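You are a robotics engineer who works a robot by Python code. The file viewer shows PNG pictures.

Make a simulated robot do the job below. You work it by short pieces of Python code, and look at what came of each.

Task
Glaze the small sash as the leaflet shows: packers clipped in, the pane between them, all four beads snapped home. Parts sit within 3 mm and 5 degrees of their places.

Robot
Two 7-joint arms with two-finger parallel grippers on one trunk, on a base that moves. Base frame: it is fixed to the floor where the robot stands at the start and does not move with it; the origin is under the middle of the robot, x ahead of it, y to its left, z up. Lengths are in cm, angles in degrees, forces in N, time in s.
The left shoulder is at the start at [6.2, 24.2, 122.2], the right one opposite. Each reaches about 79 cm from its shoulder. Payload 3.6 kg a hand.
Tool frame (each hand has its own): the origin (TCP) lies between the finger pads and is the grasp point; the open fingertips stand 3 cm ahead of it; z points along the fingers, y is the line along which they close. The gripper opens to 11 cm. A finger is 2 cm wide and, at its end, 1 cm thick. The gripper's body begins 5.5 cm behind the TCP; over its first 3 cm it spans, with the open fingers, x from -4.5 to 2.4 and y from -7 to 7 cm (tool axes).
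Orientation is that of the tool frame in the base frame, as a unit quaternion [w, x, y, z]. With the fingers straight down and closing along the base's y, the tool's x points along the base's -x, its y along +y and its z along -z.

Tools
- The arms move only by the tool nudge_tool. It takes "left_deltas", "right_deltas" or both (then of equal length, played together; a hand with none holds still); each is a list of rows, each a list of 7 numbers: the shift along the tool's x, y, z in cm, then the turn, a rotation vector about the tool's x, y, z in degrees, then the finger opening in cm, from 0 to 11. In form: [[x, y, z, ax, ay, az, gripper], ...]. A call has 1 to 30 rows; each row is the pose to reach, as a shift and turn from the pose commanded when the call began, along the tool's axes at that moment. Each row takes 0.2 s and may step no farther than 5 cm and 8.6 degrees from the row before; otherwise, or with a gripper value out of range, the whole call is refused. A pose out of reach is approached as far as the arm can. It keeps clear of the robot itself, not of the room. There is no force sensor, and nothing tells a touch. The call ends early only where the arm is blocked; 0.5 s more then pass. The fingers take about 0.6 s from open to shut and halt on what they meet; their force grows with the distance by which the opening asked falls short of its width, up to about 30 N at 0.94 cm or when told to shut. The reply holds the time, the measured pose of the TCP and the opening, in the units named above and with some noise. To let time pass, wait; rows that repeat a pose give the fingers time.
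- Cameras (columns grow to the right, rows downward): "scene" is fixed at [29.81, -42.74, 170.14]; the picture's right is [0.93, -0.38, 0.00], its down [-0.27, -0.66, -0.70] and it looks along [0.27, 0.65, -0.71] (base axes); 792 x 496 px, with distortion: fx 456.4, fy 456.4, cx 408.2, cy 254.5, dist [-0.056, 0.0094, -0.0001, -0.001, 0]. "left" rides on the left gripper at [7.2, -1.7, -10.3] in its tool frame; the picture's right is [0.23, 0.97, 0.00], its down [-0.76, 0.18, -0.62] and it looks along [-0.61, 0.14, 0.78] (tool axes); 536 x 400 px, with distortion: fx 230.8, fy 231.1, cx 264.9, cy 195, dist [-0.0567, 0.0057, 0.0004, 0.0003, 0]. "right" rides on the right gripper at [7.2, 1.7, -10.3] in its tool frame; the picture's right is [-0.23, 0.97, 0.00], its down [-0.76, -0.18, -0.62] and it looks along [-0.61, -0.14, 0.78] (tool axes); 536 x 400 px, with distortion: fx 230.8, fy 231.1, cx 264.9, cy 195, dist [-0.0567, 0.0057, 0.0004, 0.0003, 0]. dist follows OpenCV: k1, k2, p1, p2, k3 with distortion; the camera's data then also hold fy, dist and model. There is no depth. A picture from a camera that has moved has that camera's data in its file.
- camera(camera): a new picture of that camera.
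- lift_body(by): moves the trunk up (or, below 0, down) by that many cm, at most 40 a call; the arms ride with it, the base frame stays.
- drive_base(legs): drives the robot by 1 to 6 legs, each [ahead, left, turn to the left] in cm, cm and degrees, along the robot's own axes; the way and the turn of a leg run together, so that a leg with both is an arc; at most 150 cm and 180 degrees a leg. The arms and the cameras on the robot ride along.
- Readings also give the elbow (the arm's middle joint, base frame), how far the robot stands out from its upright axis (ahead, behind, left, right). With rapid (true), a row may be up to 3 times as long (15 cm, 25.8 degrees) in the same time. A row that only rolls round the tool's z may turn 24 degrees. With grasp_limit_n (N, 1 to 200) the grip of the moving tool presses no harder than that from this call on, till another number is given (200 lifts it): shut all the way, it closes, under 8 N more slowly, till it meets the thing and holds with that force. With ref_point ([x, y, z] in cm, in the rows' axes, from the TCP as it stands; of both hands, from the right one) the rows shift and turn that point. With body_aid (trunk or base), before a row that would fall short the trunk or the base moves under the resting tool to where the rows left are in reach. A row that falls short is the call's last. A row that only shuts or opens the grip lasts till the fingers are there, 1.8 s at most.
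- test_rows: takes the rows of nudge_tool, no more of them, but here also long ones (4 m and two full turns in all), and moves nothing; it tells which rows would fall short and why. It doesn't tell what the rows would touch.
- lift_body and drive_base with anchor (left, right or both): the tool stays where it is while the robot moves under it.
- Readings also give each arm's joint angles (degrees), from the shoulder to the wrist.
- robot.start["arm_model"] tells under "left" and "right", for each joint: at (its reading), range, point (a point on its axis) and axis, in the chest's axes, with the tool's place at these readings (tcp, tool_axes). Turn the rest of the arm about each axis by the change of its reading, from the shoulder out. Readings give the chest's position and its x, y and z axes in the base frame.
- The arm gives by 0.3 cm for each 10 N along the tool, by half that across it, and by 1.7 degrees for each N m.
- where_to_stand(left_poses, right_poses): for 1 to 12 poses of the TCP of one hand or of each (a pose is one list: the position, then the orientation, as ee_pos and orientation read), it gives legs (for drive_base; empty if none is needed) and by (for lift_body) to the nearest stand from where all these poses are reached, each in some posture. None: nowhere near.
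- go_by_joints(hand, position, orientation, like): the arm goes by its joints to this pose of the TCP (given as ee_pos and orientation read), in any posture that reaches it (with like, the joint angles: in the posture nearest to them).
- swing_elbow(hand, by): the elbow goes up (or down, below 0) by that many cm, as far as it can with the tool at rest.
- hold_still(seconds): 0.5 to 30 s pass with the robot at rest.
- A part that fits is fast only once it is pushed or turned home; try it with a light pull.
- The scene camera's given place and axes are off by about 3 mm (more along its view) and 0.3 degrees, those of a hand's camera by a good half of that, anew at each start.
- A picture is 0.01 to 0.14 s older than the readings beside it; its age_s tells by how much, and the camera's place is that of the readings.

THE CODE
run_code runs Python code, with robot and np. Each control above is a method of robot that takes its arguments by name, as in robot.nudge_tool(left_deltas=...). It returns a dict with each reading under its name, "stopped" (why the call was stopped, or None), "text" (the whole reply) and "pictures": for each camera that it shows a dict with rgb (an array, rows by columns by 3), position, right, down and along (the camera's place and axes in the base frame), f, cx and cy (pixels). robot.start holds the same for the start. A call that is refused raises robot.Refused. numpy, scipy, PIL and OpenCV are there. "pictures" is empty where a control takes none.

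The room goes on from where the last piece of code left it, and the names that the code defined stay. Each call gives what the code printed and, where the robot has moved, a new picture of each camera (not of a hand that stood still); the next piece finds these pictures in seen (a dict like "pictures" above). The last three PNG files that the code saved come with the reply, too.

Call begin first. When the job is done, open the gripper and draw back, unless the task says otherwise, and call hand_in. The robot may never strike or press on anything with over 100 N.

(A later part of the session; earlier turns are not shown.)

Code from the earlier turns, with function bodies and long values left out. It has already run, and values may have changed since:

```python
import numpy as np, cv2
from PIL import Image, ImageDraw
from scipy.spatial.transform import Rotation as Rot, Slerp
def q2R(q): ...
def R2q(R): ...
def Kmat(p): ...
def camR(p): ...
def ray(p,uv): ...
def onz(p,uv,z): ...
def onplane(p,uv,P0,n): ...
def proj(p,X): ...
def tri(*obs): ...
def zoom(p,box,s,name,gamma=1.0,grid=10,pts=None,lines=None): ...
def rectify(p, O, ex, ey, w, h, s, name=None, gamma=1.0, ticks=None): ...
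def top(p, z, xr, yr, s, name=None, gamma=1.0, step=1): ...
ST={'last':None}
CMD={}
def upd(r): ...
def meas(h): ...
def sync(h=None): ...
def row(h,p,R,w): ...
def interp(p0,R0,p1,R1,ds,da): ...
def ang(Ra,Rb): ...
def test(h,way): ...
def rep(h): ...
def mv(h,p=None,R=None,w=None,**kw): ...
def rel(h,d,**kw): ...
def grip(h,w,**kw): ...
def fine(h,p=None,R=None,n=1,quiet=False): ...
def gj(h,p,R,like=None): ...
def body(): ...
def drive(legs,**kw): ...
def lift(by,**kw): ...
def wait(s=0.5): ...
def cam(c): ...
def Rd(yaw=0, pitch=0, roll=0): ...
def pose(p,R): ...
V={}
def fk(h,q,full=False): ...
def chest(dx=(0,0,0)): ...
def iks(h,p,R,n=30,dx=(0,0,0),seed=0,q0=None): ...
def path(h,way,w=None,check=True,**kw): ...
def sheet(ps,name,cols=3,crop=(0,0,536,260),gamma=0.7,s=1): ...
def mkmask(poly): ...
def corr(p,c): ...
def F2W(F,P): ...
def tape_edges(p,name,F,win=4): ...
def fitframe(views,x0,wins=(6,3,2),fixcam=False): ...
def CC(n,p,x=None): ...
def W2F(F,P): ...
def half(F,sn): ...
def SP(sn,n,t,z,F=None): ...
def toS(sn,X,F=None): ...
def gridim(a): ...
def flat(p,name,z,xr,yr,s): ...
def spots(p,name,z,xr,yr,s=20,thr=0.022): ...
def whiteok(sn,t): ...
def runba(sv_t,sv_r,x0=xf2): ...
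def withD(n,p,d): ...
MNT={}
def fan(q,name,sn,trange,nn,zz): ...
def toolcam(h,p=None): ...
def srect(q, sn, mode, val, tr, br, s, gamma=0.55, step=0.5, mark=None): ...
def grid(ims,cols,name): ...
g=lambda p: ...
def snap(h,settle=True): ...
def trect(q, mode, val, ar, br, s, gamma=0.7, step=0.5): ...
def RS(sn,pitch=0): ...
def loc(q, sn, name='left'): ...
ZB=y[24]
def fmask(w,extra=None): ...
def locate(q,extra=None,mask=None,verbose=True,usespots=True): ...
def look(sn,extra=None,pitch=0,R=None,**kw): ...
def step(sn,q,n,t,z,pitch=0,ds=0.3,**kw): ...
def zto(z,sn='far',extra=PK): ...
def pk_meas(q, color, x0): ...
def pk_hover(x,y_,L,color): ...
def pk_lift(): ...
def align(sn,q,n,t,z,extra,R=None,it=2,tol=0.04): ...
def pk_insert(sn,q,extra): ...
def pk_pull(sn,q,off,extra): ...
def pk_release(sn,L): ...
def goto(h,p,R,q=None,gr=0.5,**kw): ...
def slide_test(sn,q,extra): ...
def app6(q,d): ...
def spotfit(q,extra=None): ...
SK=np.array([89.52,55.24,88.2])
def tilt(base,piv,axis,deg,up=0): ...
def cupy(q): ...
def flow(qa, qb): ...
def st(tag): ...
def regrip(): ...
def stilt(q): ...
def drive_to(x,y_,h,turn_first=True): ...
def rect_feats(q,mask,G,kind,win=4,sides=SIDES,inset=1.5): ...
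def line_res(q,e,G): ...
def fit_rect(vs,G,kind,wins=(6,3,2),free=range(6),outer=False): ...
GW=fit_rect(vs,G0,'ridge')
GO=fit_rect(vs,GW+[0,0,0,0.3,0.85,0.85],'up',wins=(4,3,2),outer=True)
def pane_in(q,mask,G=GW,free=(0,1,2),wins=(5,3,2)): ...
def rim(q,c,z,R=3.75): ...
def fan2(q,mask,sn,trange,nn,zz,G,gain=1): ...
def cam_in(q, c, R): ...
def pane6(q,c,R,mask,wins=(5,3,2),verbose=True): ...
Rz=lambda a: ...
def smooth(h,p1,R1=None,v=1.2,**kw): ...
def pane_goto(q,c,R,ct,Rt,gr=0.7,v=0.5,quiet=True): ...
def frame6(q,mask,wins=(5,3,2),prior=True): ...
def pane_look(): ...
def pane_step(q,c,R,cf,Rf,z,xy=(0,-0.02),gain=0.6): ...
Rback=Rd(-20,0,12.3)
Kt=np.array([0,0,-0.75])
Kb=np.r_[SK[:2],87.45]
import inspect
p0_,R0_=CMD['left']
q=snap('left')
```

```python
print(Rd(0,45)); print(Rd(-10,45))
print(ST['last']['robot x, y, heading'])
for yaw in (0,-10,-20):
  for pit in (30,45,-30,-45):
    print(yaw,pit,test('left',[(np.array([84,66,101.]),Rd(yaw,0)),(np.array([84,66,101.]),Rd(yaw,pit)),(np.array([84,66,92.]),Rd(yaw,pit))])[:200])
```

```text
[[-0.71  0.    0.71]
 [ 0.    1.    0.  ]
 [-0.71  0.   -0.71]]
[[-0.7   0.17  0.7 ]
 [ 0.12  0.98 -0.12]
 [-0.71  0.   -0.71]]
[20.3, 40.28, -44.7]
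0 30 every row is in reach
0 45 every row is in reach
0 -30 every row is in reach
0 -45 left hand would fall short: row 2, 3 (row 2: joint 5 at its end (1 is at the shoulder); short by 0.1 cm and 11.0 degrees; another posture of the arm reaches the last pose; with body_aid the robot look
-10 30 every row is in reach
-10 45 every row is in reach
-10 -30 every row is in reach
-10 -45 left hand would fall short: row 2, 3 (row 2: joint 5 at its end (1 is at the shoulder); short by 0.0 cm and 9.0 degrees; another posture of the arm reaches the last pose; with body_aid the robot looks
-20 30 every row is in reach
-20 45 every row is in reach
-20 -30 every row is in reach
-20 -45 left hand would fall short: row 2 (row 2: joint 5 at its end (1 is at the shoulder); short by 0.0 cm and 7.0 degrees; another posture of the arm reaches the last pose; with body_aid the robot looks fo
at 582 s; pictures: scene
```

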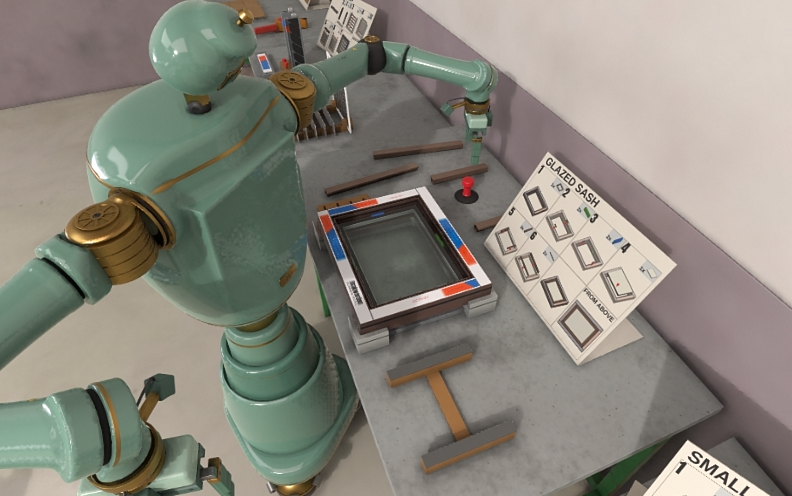

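```python
mv('left',[85,67.5,101],Rd(0,0),ds=2)
mv('left',[85,67.5,99],Rd(0,40),da=5)
mv('left',[85,67.5,89.5],ds=1.5)
q=snap('left'); V['bA1']=q
u=proj(q,np.array([82.4,65.5,83])); print(u,q['position'])
zoom(q,(int(u[0])-60,int(u[1])-50,int(u[0])+60,int(u[1])+40),8,'a.png',gamma=0.6)
```

```text
left t 584.1 pos [ 85.21  67.52 101.12] err [0.21 0.02 0.12] rot err [-0.   -0.   -0.11] w 11.0 elb [58.92, 79.14, 125.09] q [83.3, 105.9, -87.8, 91.1, 122.2, -95.7, 58.7]
left t 586.1 pos [85.06 67.57 99.13] err [0.06 0.07 0.13] rot err [0.18 0.01 0.19] w 11.0 elb [50.51, 83.03, 123.77] q [92.0, 122.3, -107.8, 117.9, 57.9, -52.2, 76.6]
left t 587.8 pos [85.06 67.43 89.57] err [ 0.06 -0.07  0.07] rot err [0.18 0.12 0.19] w 11.0 elb [53.64, 81.74, 120.65] q [102.3, 115.5, -132.0, 108.7, 35.9, -42.4, 90.0]
[255.39  33.84] [73.23 65.8  92.73]
at 588 s; pictures: scene, left, a.png
```

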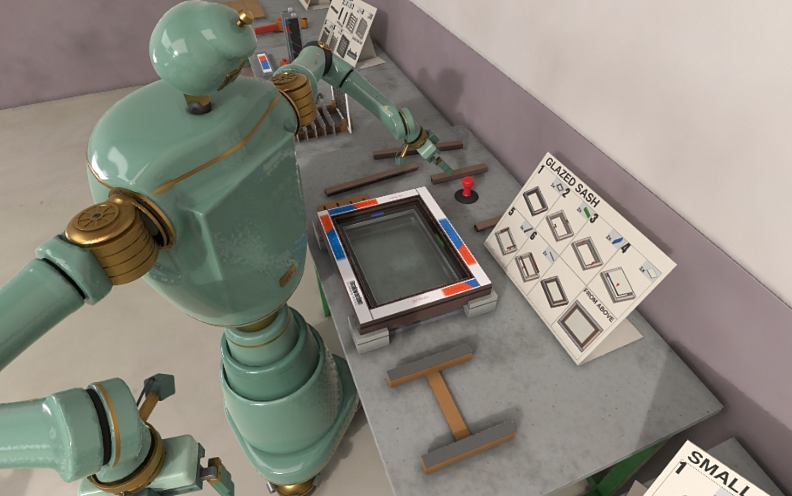

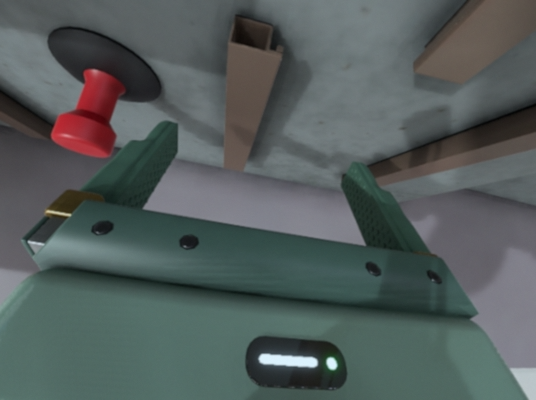

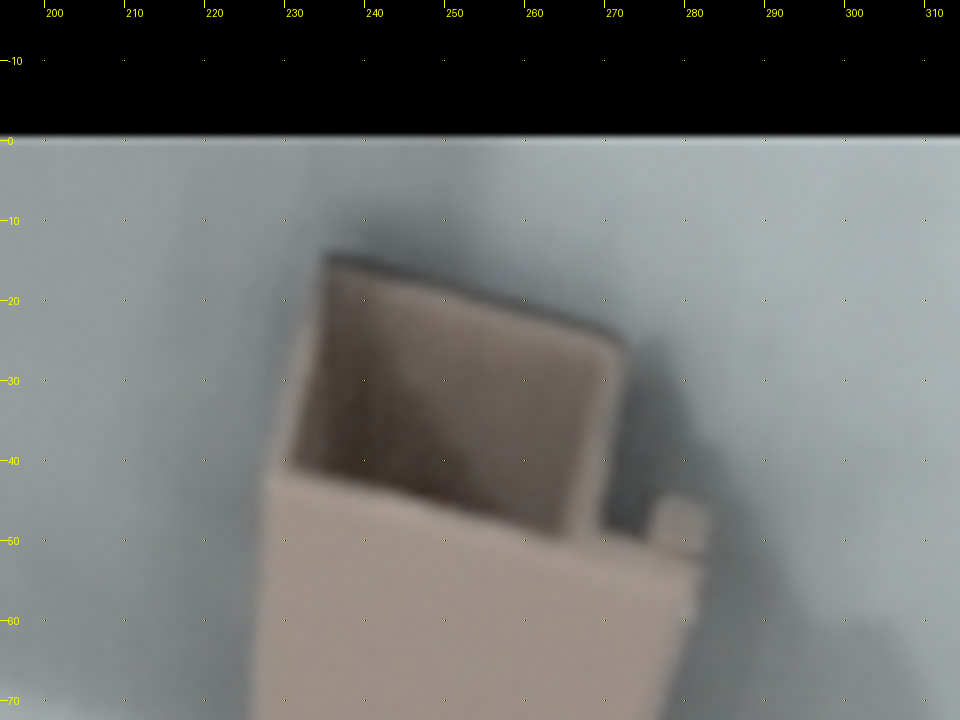

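```python
def prect(q,O,A,B,ar,br,s,gamma=0.7,step=0.5,label=''):
    # plane O + a*A + b*B ; a grows to the right, b grows up
    a,b=np.meshgrid(ar[0]+(np.arange(int((ar[1]-ar[0])*s))+.5)/s,br[1]-(np.arange(int((br[1]-br[0])*s))+.5)/s)
    X=np.array(O,float)+a[...,None]*np.array(A,float)+b[...,None]*np.array(B,float)
    U=proj(q,X).astype(np.float32)
    im=Image.fromarray(cv2.remap((255*(q['rgb']/255.)**gamma).astype(np.uint8),U[...,0],U[...,1],cv2.INTER_CUBIC)); d=ImageDraw.Draw(im)
    for tt in np.arange(np.ceil(ar[0]/step)*step,ar[1],step):
        X=(tt-ar[0])*s; d.text((X-6,1),'%g'%tt,fill=(255,255,0))
        for bb in np.arange(np.ceil(br[0]/step)*step,br[1],step):
            Y=(br[1]-bb)*s; d.line([X-2,Y,X+2,Y],fill=(255,255,0)); d.line([X,Y-2,X,Y+2],fill=(255,255,0))
    for bb in np.arange(np.ceil(br[0]/step)*step,br[1],step): d.text((1,(br[1]-bb)*s-5),'%g'%bb,fill=(255,255,0))
    d.text((30,14),label,fill=(0,255,255))
    return np.array(im)
q=V['bA1']
print(onz(q,np.array([235.3,14.8]),82),onz(q,np.array([272.5,25.5]),82))
mv('left',[86,69,95],Rd(0,40),ds=2)
mv('left',[84,68.5,95],Rd(0,58),da=4)
mv('left',[84,68.5,90],ds=1.5)
q2=snap('left'); V['bA2']=q2
x0=onz(q,np.array([254,20.]),82)[0]
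grid([prect(k,[x0,0,0],[0,1,0],[0,0,1],(63,68.5),(81,85.5),110) for k in (q,q2)],2,'a.png'); print(q2['position'])
```

```text
[82.55 64.34 82.  ] [82.58 66.25 82.  ]
left t 589.4 pos [86.04 68.97 95.18] err [ 0.04 -0.03  0.18] rot err [0.22 0.23 0.08] w 11.0 elb [52.14, 82.75, 123.08] q [92.3, 119.4, -114.5, 111.6, 51.5, -44.1, 77.3]
left t 590.7 pos [84.11 68.39 95.18] err [ 0.11 -0.11  0.18] rot err [ 0.31  0.1  -0.09] w 11.0 elb [45.51, 83.58, 116.18] q [112.5, 132.5, -131.8, 118.6, 14.0, -43.3, 90.9]
left t 591.9 pos [84.06 68.51 90.05] err [0.06 0.01 0.05] rot err [ 0.21  0.1  -0.14] w 11.0 elb [45.88, 82.43, 112.41] q [121.8, 134.1, -142.6, 111.8, 4.5, -39.6, 92.2]
[71.85 66.97 89.38]
at 592 s; pictures: scene, left, a.png
```

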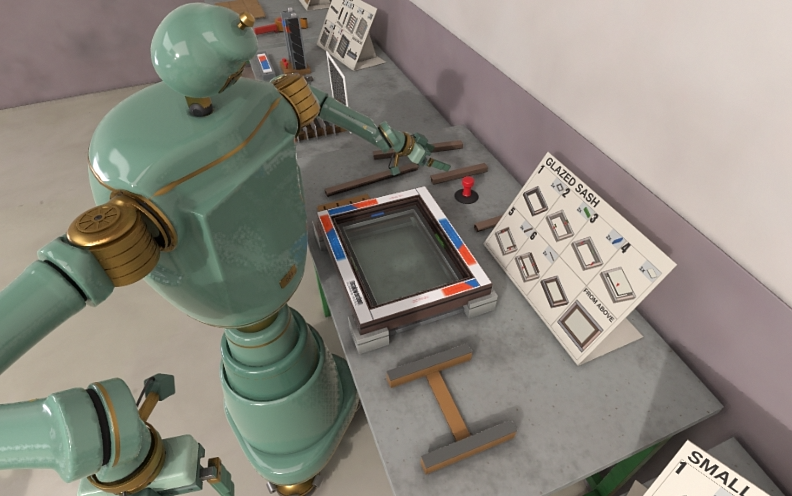

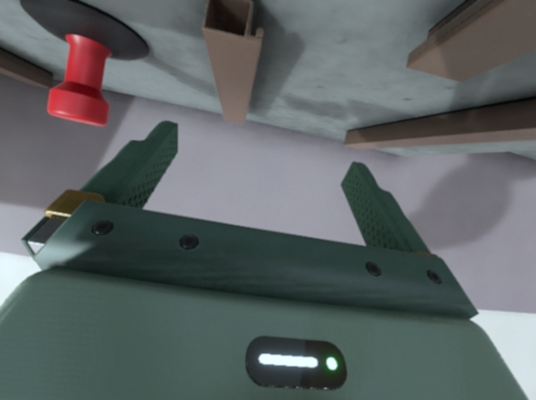

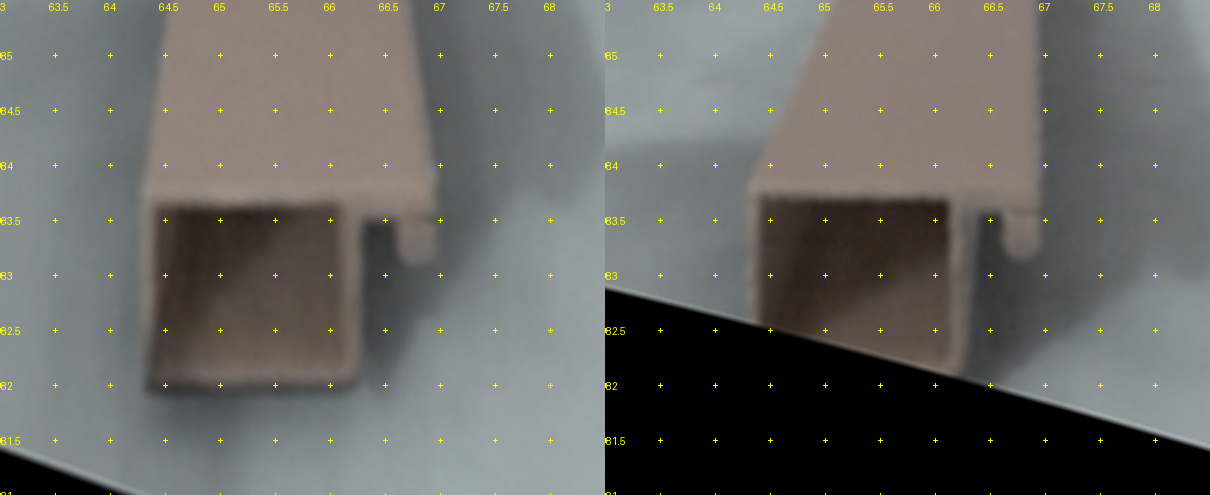

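```python
mv('left',[84,68.5,96],ds=2)
mv('left',[86,67.3,97],Rd(0,0),da=4)
print('SK',SK,'GW',GW,'GO',GO,'ZB',ZB,'MNT',MNT['left'])
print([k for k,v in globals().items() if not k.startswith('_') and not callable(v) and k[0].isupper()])
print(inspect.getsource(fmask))
mv('left',[86,67.3,91],ds=2)
q=snap('left'); V['bA3']=q
top(q,83.85,(79,96),(60,72),60,'a.png',gamma=0.7,step=1)
```

```text
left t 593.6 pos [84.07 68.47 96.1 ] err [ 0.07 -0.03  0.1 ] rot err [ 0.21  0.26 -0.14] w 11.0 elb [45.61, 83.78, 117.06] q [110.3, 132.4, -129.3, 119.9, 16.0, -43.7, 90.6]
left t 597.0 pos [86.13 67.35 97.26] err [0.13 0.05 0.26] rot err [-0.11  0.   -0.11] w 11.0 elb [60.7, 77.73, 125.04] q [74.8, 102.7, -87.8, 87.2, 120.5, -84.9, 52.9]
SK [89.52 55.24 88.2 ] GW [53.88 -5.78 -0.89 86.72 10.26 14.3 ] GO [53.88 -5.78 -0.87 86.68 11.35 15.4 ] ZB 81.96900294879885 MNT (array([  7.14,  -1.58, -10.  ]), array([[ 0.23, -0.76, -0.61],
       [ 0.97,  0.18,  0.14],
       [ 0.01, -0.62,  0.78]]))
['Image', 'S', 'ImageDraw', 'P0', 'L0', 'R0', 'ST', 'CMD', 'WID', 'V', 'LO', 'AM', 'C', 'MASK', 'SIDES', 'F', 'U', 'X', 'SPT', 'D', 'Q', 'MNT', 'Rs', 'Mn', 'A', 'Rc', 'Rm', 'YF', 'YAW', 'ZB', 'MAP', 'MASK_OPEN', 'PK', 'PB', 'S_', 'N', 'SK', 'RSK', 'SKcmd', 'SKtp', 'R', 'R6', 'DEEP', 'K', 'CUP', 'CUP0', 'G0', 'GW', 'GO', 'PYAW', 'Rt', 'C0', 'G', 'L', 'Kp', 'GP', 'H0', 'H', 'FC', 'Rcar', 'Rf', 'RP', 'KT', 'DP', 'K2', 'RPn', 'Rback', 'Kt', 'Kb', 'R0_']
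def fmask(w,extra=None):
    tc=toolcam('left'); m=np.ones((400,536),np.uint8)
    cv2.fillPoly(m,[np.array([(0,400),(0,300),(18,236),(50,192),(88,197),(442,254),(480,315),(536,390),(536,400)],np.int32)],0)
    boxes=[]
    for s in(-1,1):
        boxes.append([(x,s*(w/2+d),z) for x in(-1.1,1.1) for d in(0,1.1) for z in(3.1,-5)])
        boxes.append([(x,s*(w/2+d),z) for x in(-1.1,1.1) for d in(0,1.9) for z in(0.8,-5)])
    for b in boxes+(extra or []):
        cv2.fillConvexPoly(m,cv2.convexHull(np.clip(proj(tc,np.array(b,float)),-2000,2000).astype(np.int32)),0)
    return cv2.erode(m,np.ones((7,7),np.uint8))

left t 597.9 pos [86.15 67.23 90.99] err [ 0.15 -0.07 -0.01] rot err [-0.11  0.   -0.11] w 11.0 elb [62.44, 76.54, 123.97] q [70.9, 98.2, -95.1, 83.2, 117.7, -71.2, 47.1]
at 598 s; pictures: scene, left, a.png
```

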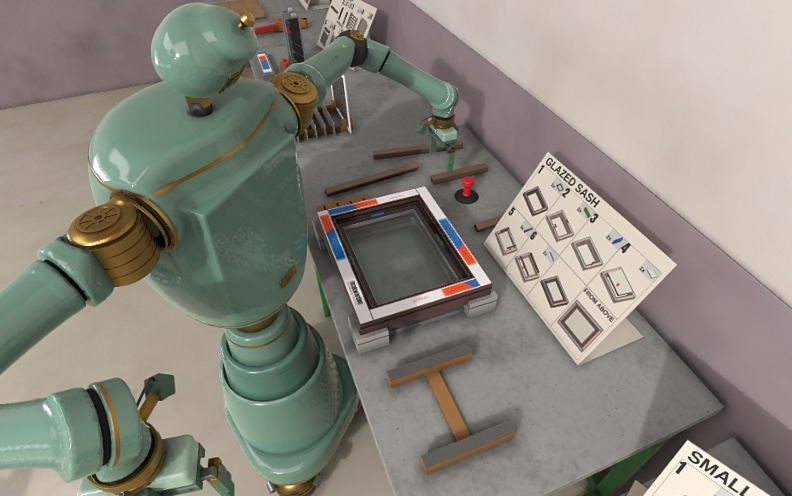

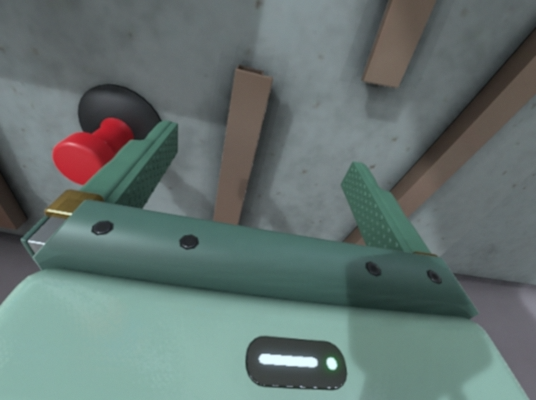

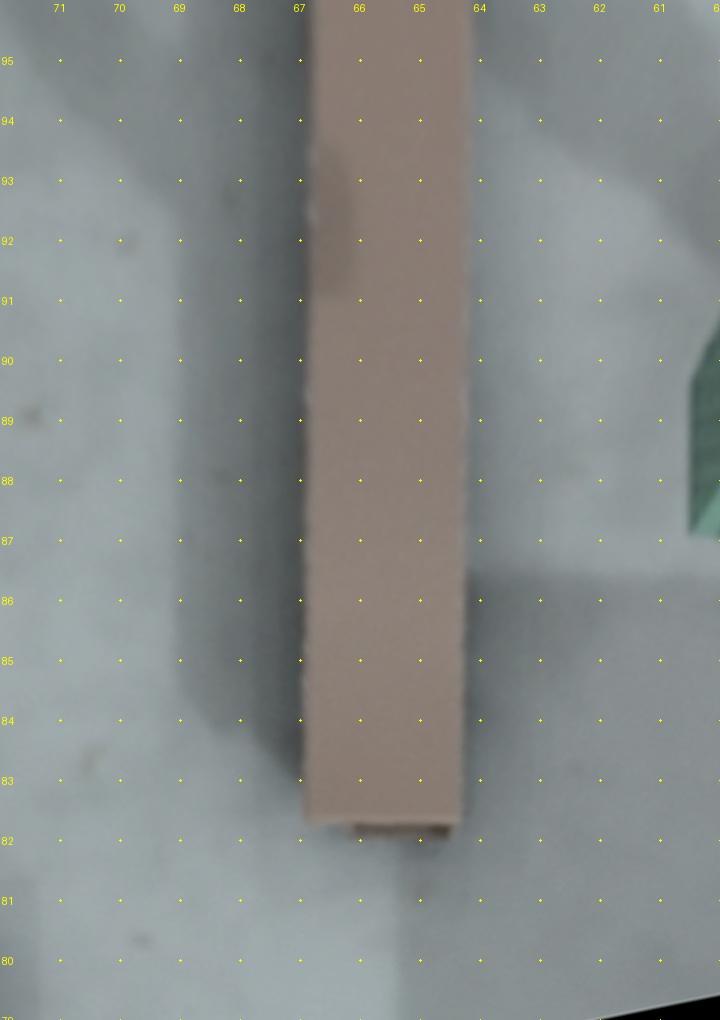

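```python
mv('left',[92,67.3,93],ds=2); q=snap('left'); V['bA4']=q
mv('left',[98,67.3,91],ds=2); q=snap('left'); V['bA5']=q
def edge_line(q,P0_,P1_,z,out,w=0.5,n=25,sign=0,mask=None,ch=None):
    # find an edge near the segment P0_-P1_ (xy) on the plane z, searching along 'out'; returns the pixel coords
    img=q['rgb'].astype(np.float32); 
    res=[]
    s=np.linspace(-w,w,61)
    for a in np.linspace(0,1,n):
        c=np.array(P0_)*(1-a)+np.array(P1_)*a
        X=np.c_[c[0]+s*out[0],c[1]+s*out[1],s*0+z]
        U=proj(q,X).astype(np.float32)
        if U[:,0].min()<2 or U[:,0].max()>533 or U[:,1].min()<2 or U[:,1].max()>397: continue
        if mask is not None and mask[U[:,1].astype(int),U[:,0].astype(int)].min()==0: continue
        v=cv2.remap(img,U[None,:,0],U[None,:,1],cv2.INTER_CUBIC)[0]
        f=v[:,0]-v[:,2] if ch=='rb' else v[:,0]
        g=-np.gradient(f)
        g=np.convolve(g,np.ones(3)/3,'same')
        if sign==0: g=np.abs(g)
        else: g=g*sign
        i=g[3:-3].argmax()+3
        m=np.arange(max(0,i-6),min(61,i+7)); ww=np.clip(g[m]-0.4*g[i],0,None)
        if ww.sum()<=0: continue
        ss=(s[m]*ww).sum()/ww.sum()
        res.append([c[0]+ss*out[0],c[1]+ss*out[1],g[i]])
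    return np.array(res)
mk=fmask(11)
for k in ('b0','bA3','bA4','bA5'):
    q=V[k]; print(k,q['position'])
    for nm,a_,b_,o_ in (('near',(82.35,64.7),(82.35,66.5),(-1,0)),('far',(102.2,64.4),(102.2,66.3),(1,0))):
        e=edge_line(q,a_,b_,83.85,o_,mask=mk,sign=1,ch='rb')
        if len(e): print(nm,np.median(e,0),e[:,0].std())
    for nm,a_,b_,o_ in (('+y',(83,66.92),(101.5,66.7),(0,1)),('-y',(83,64.3),(101.5,64.08),(0,-1))):
        e=edge_line(q,a_,b_,83.85,o_,mask=mk,sign=1,ch='rb',w=0.35)
        if len(e)>3: pf=np.polyfit(e[:,0]-92.3,e[:,1],1); print(nm,len(e),np.degrees(pf[0]),pf[1],np.std(np.polyval(pf,e[:,0]-92.3)-e[:,1]))
top(V['bA5'],83.85,(89,105),(60,72),60,'a.png',gamma=0.7,step=1)
```

```text
left t 599.6 pos [92.12 67.22 93.13] err [ 0.12 -0.08  0.13] rot err [-0.23  0.   -0.11] w 11.0 elb [65.4, 73.3, 122.09] q [73.2, 89.1, -90.4, 64.7, 123.6, -81.4, 41.5]
left t 601.4 pos [98.2  67.21 91.11] err [ 0.2  -0.09  0.11] rot err [-0.    0.   -0.11] w 11.0 elb [70.21, 63.04, 117.69] q [71.7, 66.5, -89.0, 21.3, 132.4, -87.4, 22.5]
b0 [ 82.44  56.18 111.03]
+y 21 -0.6349473597516662 66.86481912514334 0.05101763013674587
-y 23 -1.3947251884830973 63.944954805436176 0.10015463305898943
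bA3 [ 79.01  65.78 101.03]
near [82.01 65.6   1.82] 0.10797955998239789
+y 17 -0.6856096473053735 66.82000394635176 0.029411123084795914
-y 17 -0.7075731901942208 64.19896896896321 0.016899187304196428
bA4 [ 84.97  65.71 103.1 ]
far [102.16  65.35   1.34] 0.043118655796242286
+y 23 -0.742088746478591 66.81698618469245 0.02753965965699511
-y 22 -0.5986252046538131 64.19027321623476 0.02195414915582578
bA5 [ 90.98  65.72 100.97]
far [102.06  65.35   1.67] 0.028350737972999408
+y 15 -0.5508684521517401 66.91374080213458 0.010072385370911563
-y 15 -0.7951735215672345 64.31705545351475 0.016799002276215867
at 602 s; pictures: scene, left, a.png
```

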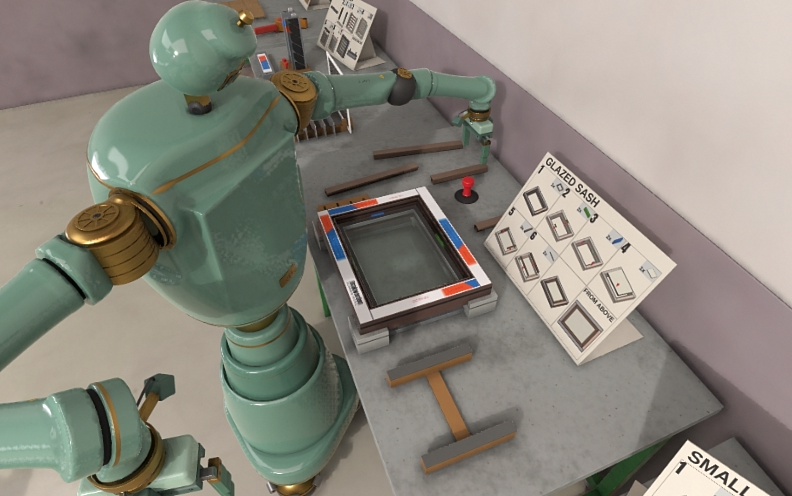

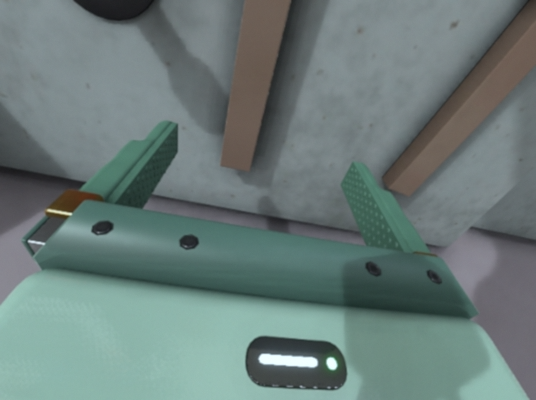

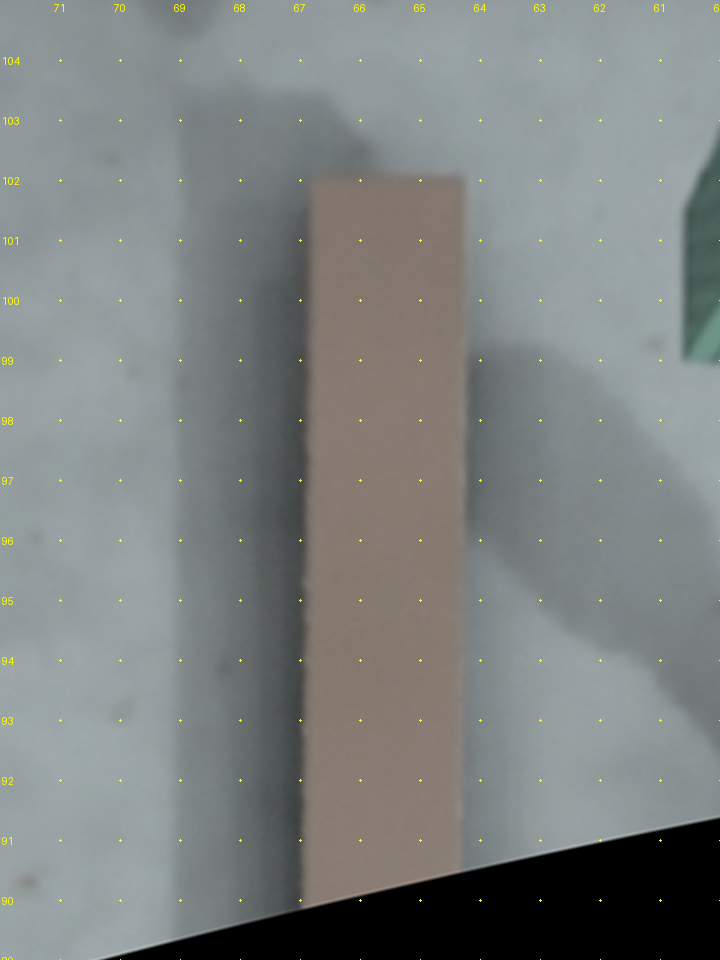

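```python
mv('left',[92.15,65.55,90],Rd(-0.68),ds=2); grip('left',4.0)
q=snap('left'); V['bA6']=q
def yrect(q,yv,xr,zr,s,gamma=0.6):
    return prect(q,q['tp']+q['tR'][:,1]*yv,q['tR'][:,0],-q['tR'][:,2],xr,(-zr[1],-zr[0]),s,gamma,label='tool y=%g'%yv)
grid([yrect(q,2.0,(-2.5,2.5),(0,4.5),100),yrect(V['bA5'],5.5,(-2.5,2.5),(0,4.5),100),yrect(V['bA5'],-5.5,(-2.5,2.5),(0,4.5),100)],3,'a.png')
zoom(q,(200,90,330,220),7,'b.png',gamma=0.7)
```

```text
left t 603.1 pos [92.28 65.48 90.04] err [ 0.13 -0.07  0.04] rot err [-0.   -0.11  0.22] w 11.0 elb [66.55, 71.69, 121.43] q [69.4, 85.0, -91.8, 62.6, 122.9, -75.4, 40.2]
left t 603.8 pos [92.34 65.62 90.1 ] err [0.19 0.07 0.1 ] rot err [-0.    0.    0.22] w 4.05 elb [66.41, 71.67, 120.96] q [69.4, 84.9, -91.7, 62.2, 123.0, -75.6, 40.1]
at 604 s; pictures: scene, left, a.png, b.png
```

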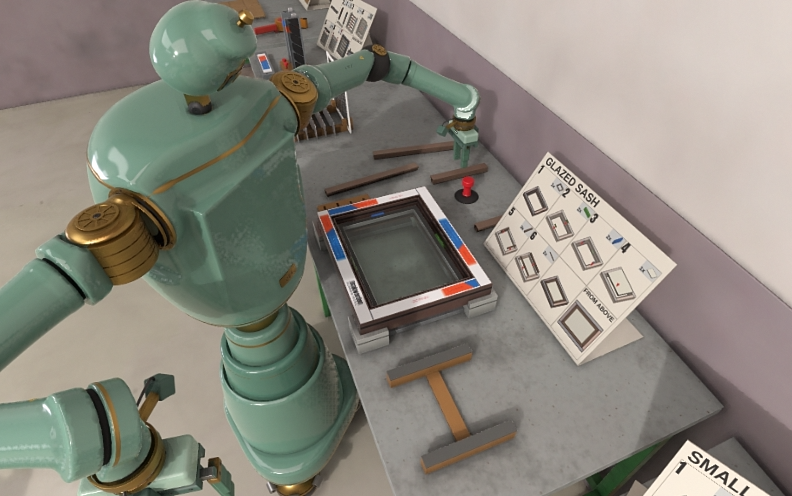

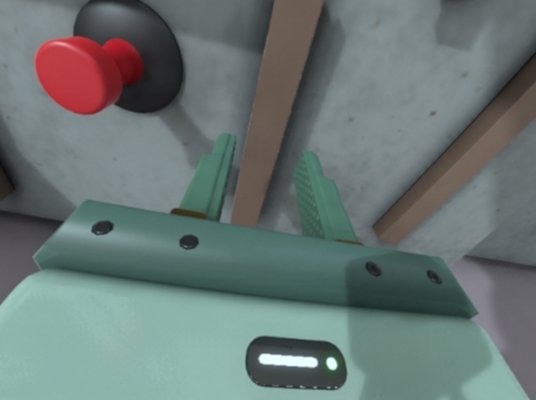

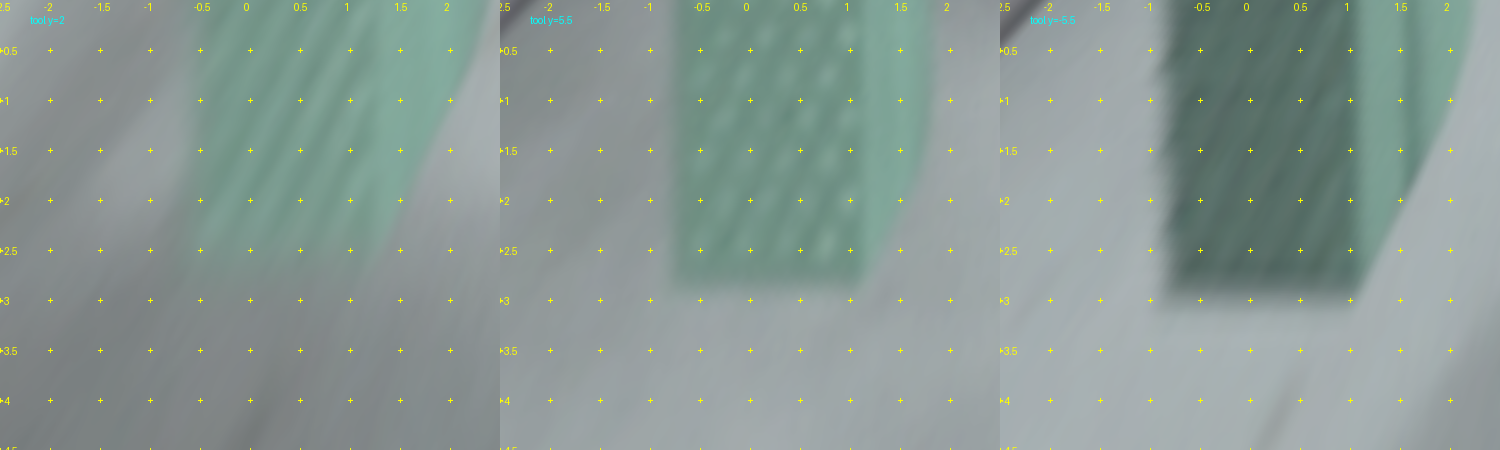

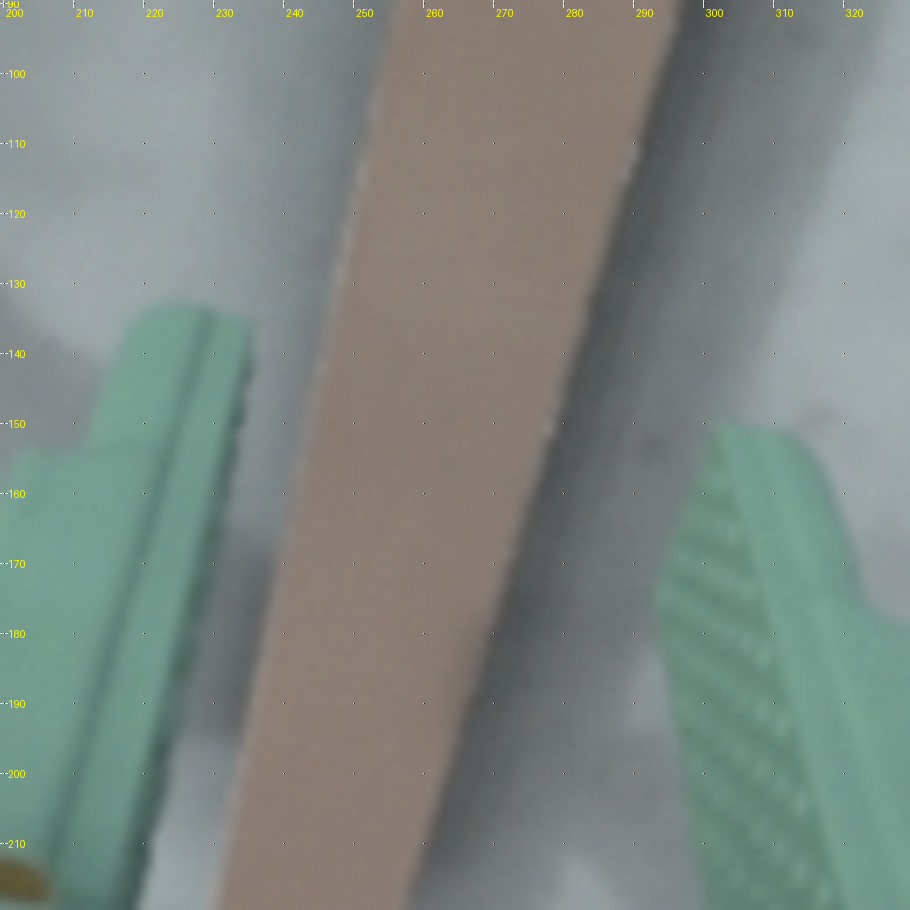

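```python
RA=Rd(-0.68)
mv('left',[88.6,65.6,87.6],RA,ds=1.5)
q=snap('left'); V['bA7']=q
mk=fmask(4.0)
e=edge_line(q,(82.35,66.35),(82.35,66.75),83.83,(-1,0),mask=mk,sign=1,ch='rb',w=0.4,n=6); print(e)
e=edge_line(q,(82.35,64.5),(82.35,66.0),83.83,(-1,0),mask=mk,sign=1,w=0.4,n=6); print(e)
for nm,a_,b_,o_ in (('+y',(83,66.92),(101.5,66.7),(0,1)),('-y',(83,64.3),(101.5,64.08),(0,-1))):
    e=edge_line(q,a_,b_,83.83,o_,mask=mk,sign=1,ch='rb',w=0.3,n=60)
    if len(e)>3: pf=np.polyfit(e[:,0]-92.2,e[:,1],1); print(nm,len(e),np.degrees(pf[0]),pf[1],np.std(np.polyval(pf,e[:,0]-92.3)-e[:,1]))
print(q['tp'],q['cmd'][0],q['position'],np.degrees(Rot.from_matrix(q['tR']@RA.T).as_rotvec()))
top(q,83.83,(80,90),(62,69),100,'a.png',gamma=0.7,step=0.5)
```

```text
left t 605.3 pos [88.78 65.62 87.74] err [0.18 0.02 0.14] rot err [ 0.11 -0.12  0.22] w 4.05 elb [65.46, 73.47, 121.91] q [65.6, 89.0, -94.0, 72.4, 119.3, -67.0, 42.8]
[[82.28 66.35  0.32]
 [82.35 66.43  0.38]
 [82.38 66.51  0.35]
 [82.53 66.59  0.34]
 [82.25 66.67  0.43]
 [82.25 66.75  0.31]]
[[82.5  64.5   0.58]
 [82.15 64.8   0.32]
 [82.02 65.1   0.56]
 [82.03 65.4   0.74]
 [82.12 65.7   0.44]
 [82.57 66.    0.56]]
+y 40 -0.7934380049143013 66.84705730331662 0.16074975437438804
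-y 37 -0.4745577671498732 64.17074256383091 0.1768574434485252
[88.83 65.68 87.75] [88.6 65.6 87.6] [81.67 64.15 97.75] [ 0.01 -0.06  0.22]
at 606 s; pictures: scene, left, a.png
```

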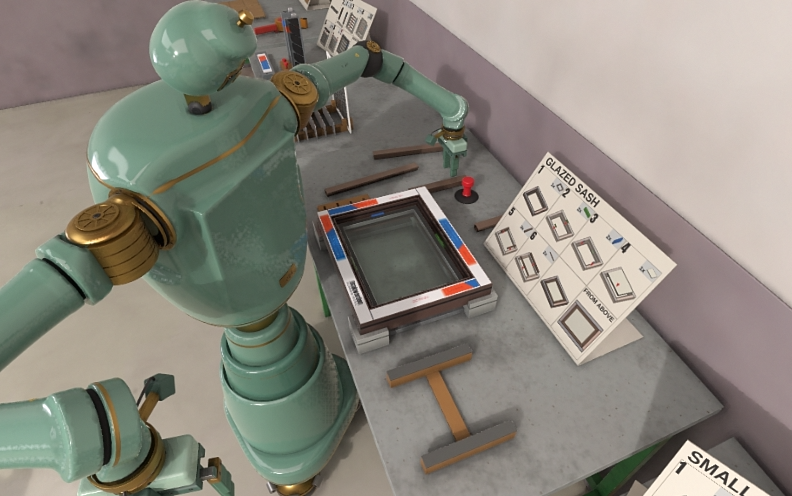

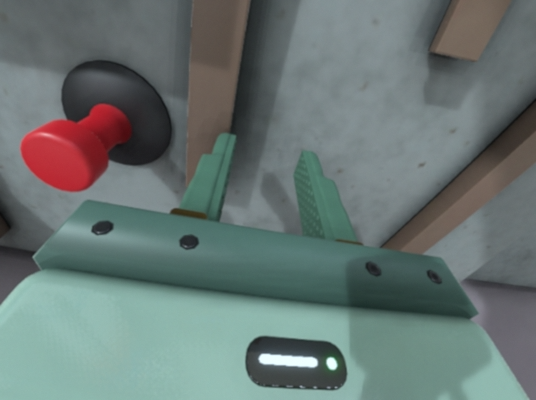

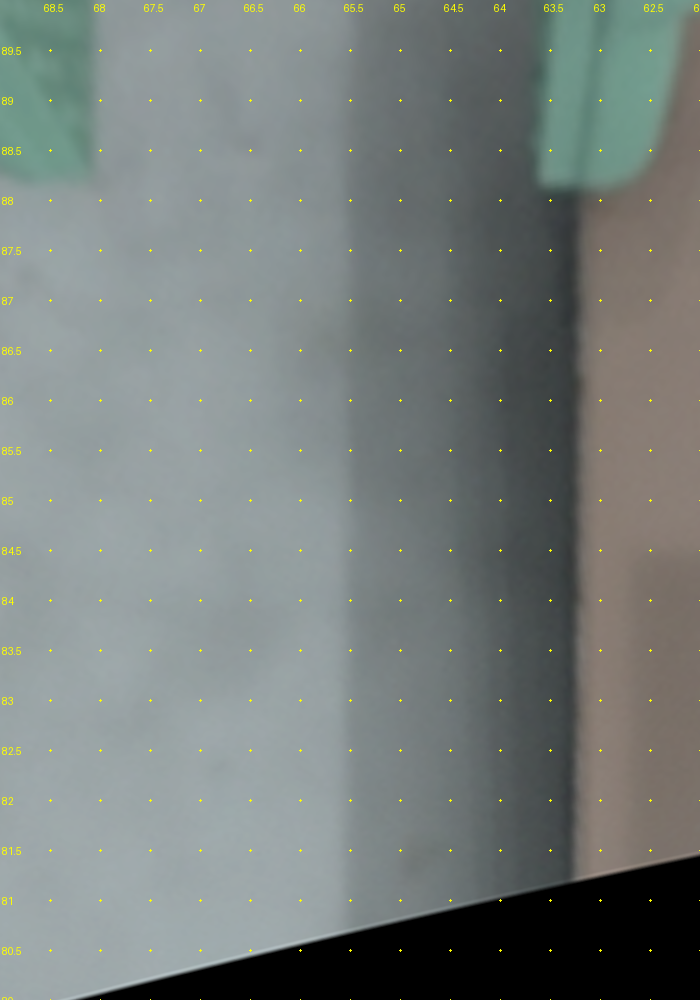

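```python
print(ST['last']['text'][:900])
mv('left',[88.6,65.6,94],RA,ds=1.5); grip('left',11)
mv('left',[82,64.5,99],RA,ds=2)
q=snap('left'); V['bA8']=q
top(q,83.83,(72,106),(36,90),25,'a.png',gamma=0.7,step=2)
ps=cam('scene'); zoom(ps,(300,120,520,260),5,'b.png')
```

```text
time_s: 605.8
left_ee_pos: [88.79, 65.63, 87.75]
left_orientation: [0.0, 0.004, 1.0, 0.0]
left_width: 4.05
left_joint angles: [65.6, 89.0, -94.0, 72.3, 119.5, -67.1, 42.7]
left_elbow: [65.46, 73.47, 121.91]
right_ee_pos: [10.07, -16.29, 111.87]
right_orientation: [0.0, 0.762, 0.647, 0.002]
right_width: 10.99
right_joint angles: [96.3, 95.7, -76.4, 117.8, -129.0, 128.0, -148.1]
right_elbow: [-14.76, -2.94, 124.23]
trunk travel left (down, up): [-35.1, 41.2]
robot x, y, heading: [20.3, 40.28, -44.7]
stands out: [38.9, 30.2, 72.1, 61.7]
chest position: [23.0, 37.57, 123.99]
chest axes: [[0.7061, -0.7003, -0.1047], [0.7042, 0.71, -0.0001], [0.0744, -0.0737, 0.9945]]
left t 607.2 pos [88.74 65.58 94.11] err [ 0.14 -0.02  0.11] rot err [-0.   -0.11  0.22] w 4.05 elb [63.64, 75.31, 123.96] q [69.4, 94.8, -86.9, 78.5, 119.9, -79.8, 49.3]
left t 607.9 pos [88.72 65.57 94.11] err [ 0.12 -0.03  0.11] rot err [-0.    0.    0.22] w 10.97 elb [63.64, 75.31, 123.96] q [69.4, 94.8, -86.9, 78.5, 119.9, -79.9, 49.3]
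left t 609.5 pos [82.04 64.47 99.17] err [ 0.04 -0.03  0.17] rot err [-0.   -0.11  0.22] w 10.97 elb [58.33, 79.31, 125.95] q [76.3, 107.6, -86.4, 101.2, 118.6, -87.8, 63.4]
at 610 s; pictures: scene, left, a.png, b.png
```

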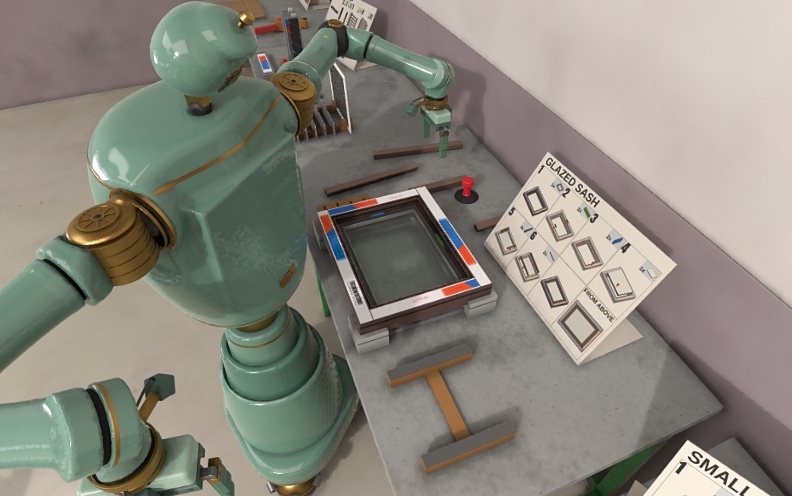

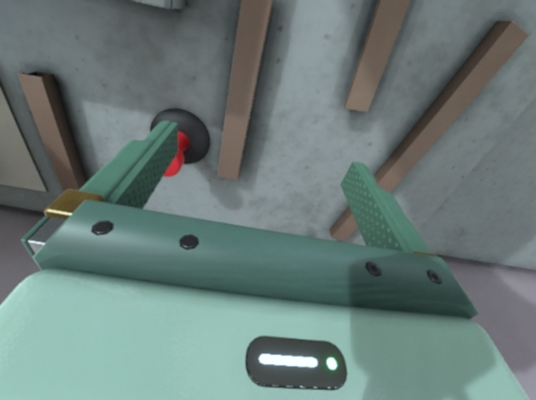

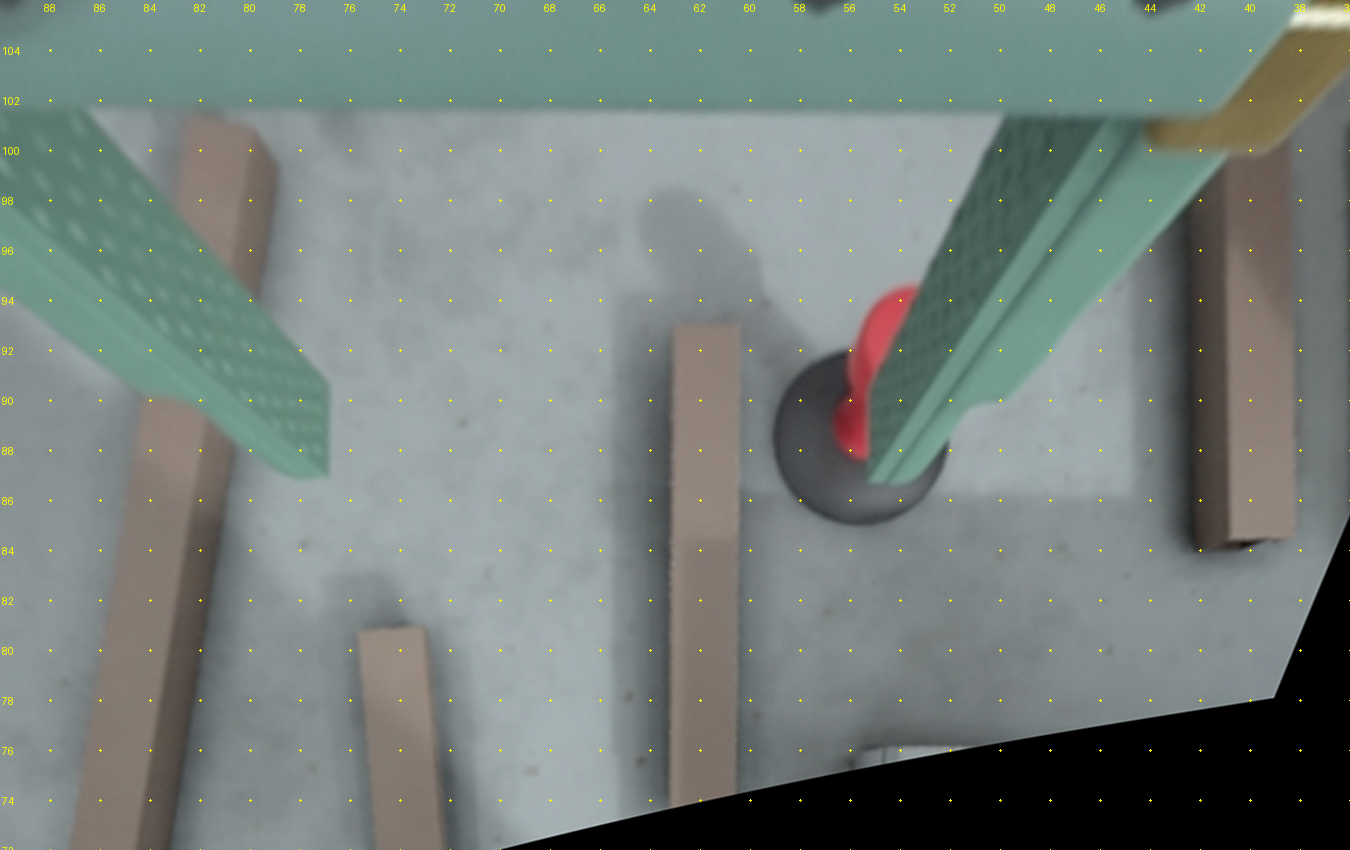

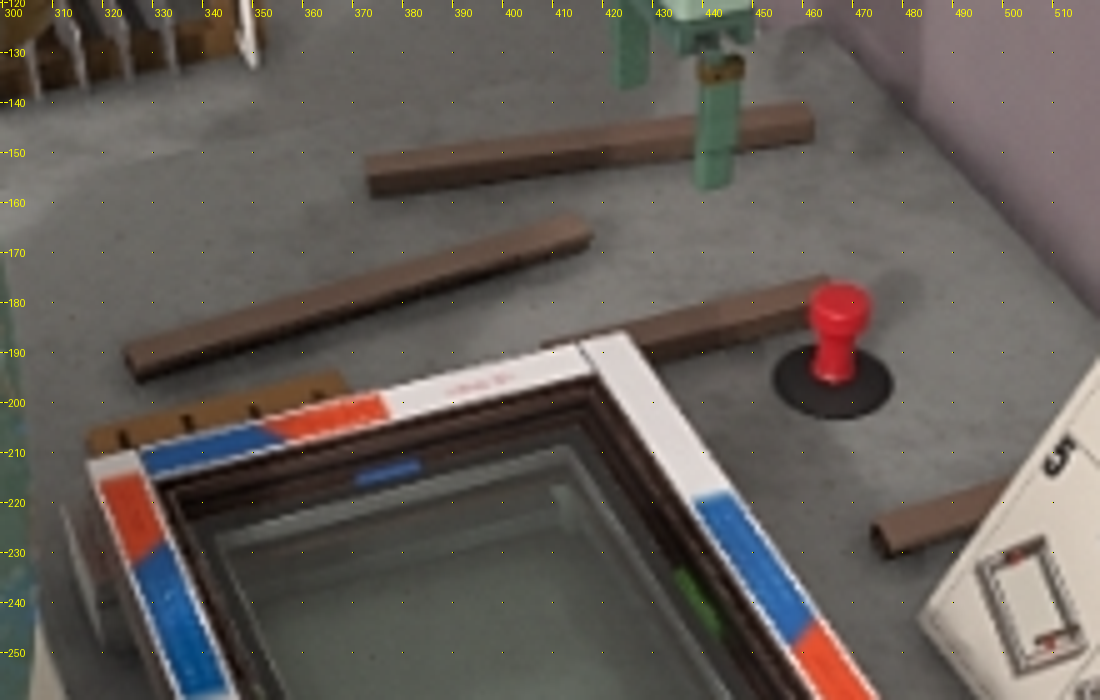

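```python
def bead_sides(q,cx,cy,yaw,xr,mask,z=83.83,w=0.35):
    out=[]
    for sg in (1,-1):
        T=Rz(yaw)[:2,0]; Nn=Rz(yaw)[:2,1]*sg
        c_=np.array([cx,cy])+Nn*1.31
        e=edge_line(q,c_+T*xr[0],c_+T*xr[1],z,Nn,mask=mask,sign=1,ch='rb',w=w,n=50)
        if len(e)>4:
            l=(e[:,:2]-[cx,cy])@Rz(yaw)[:2,:2]; k=e[:,2]>0.5*np.median(e[:,2])
            pf=np.polyfit(l[k,0],l[k,1],1); r=np.polyval(pf,l[:,0])-l[:,1]; k&=np.abs(r)<max(0.03,2*np.std(r[k])); pf=np.polyfit(l[k,0],l[k,1],1)
            print('side',sg,'n',k.sum(),'range',l[k,0].min().round(1),l[k,0].max().round(1),'dyaw %.2f off %.3f sd %.3f'%(np.degrees(pf[0]),pf[1],np.std(np.polyval(pf,l[k,0])-l[k,1]))); out.append(pf)
    return out
mv('left',[79.6,62.6,92],RA,ds=2); grip('left',4.2)
q=snap('left'); V['bA9']=q; mk=fmask(4.2)
bead_sides(q,83.2,61.85,-0.68,(-9.5,9.5),mk)
print(q['tp'],q['cmd'][0],q['position'])
top(q,83.83,(71,95),(57,67),45,'a.png',gamma=0.7,step=1)
```

```text
left t 611.1 pos [79.64 62.65 92.11] err [0.04 0.05 0.11] rot err [-0.    0.    0.22] w 10.97 elb [60.07, 78.25, 125.29] q [72.0, 104.1, -95.5, 104.4, 108.2, -71.3, 64.4]
left t 611.9 pos [79.67 62.63 92.16] err [0.07 0.03 0.16] rot err [-0.    0.    0.22] w 4.25 elb [60.07, 78.25, 125.29] q [72.0, 104.1, -95.4, 104.4, 108.3, -71.4, 64.4]
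side 1 n 43 range -9.5 7.2 dyaw 0.36 off 1.310 sd 0.021
side -1 n 17 range -9.5 -2.9 dyaw 0.23 off -1.339 sd 0.017
[79.71 62.7  92.11] [79.6 62.6 92. ] [ 72.56  61.17 102.11]
at 612 s; pictures: scene, left, a.png
```

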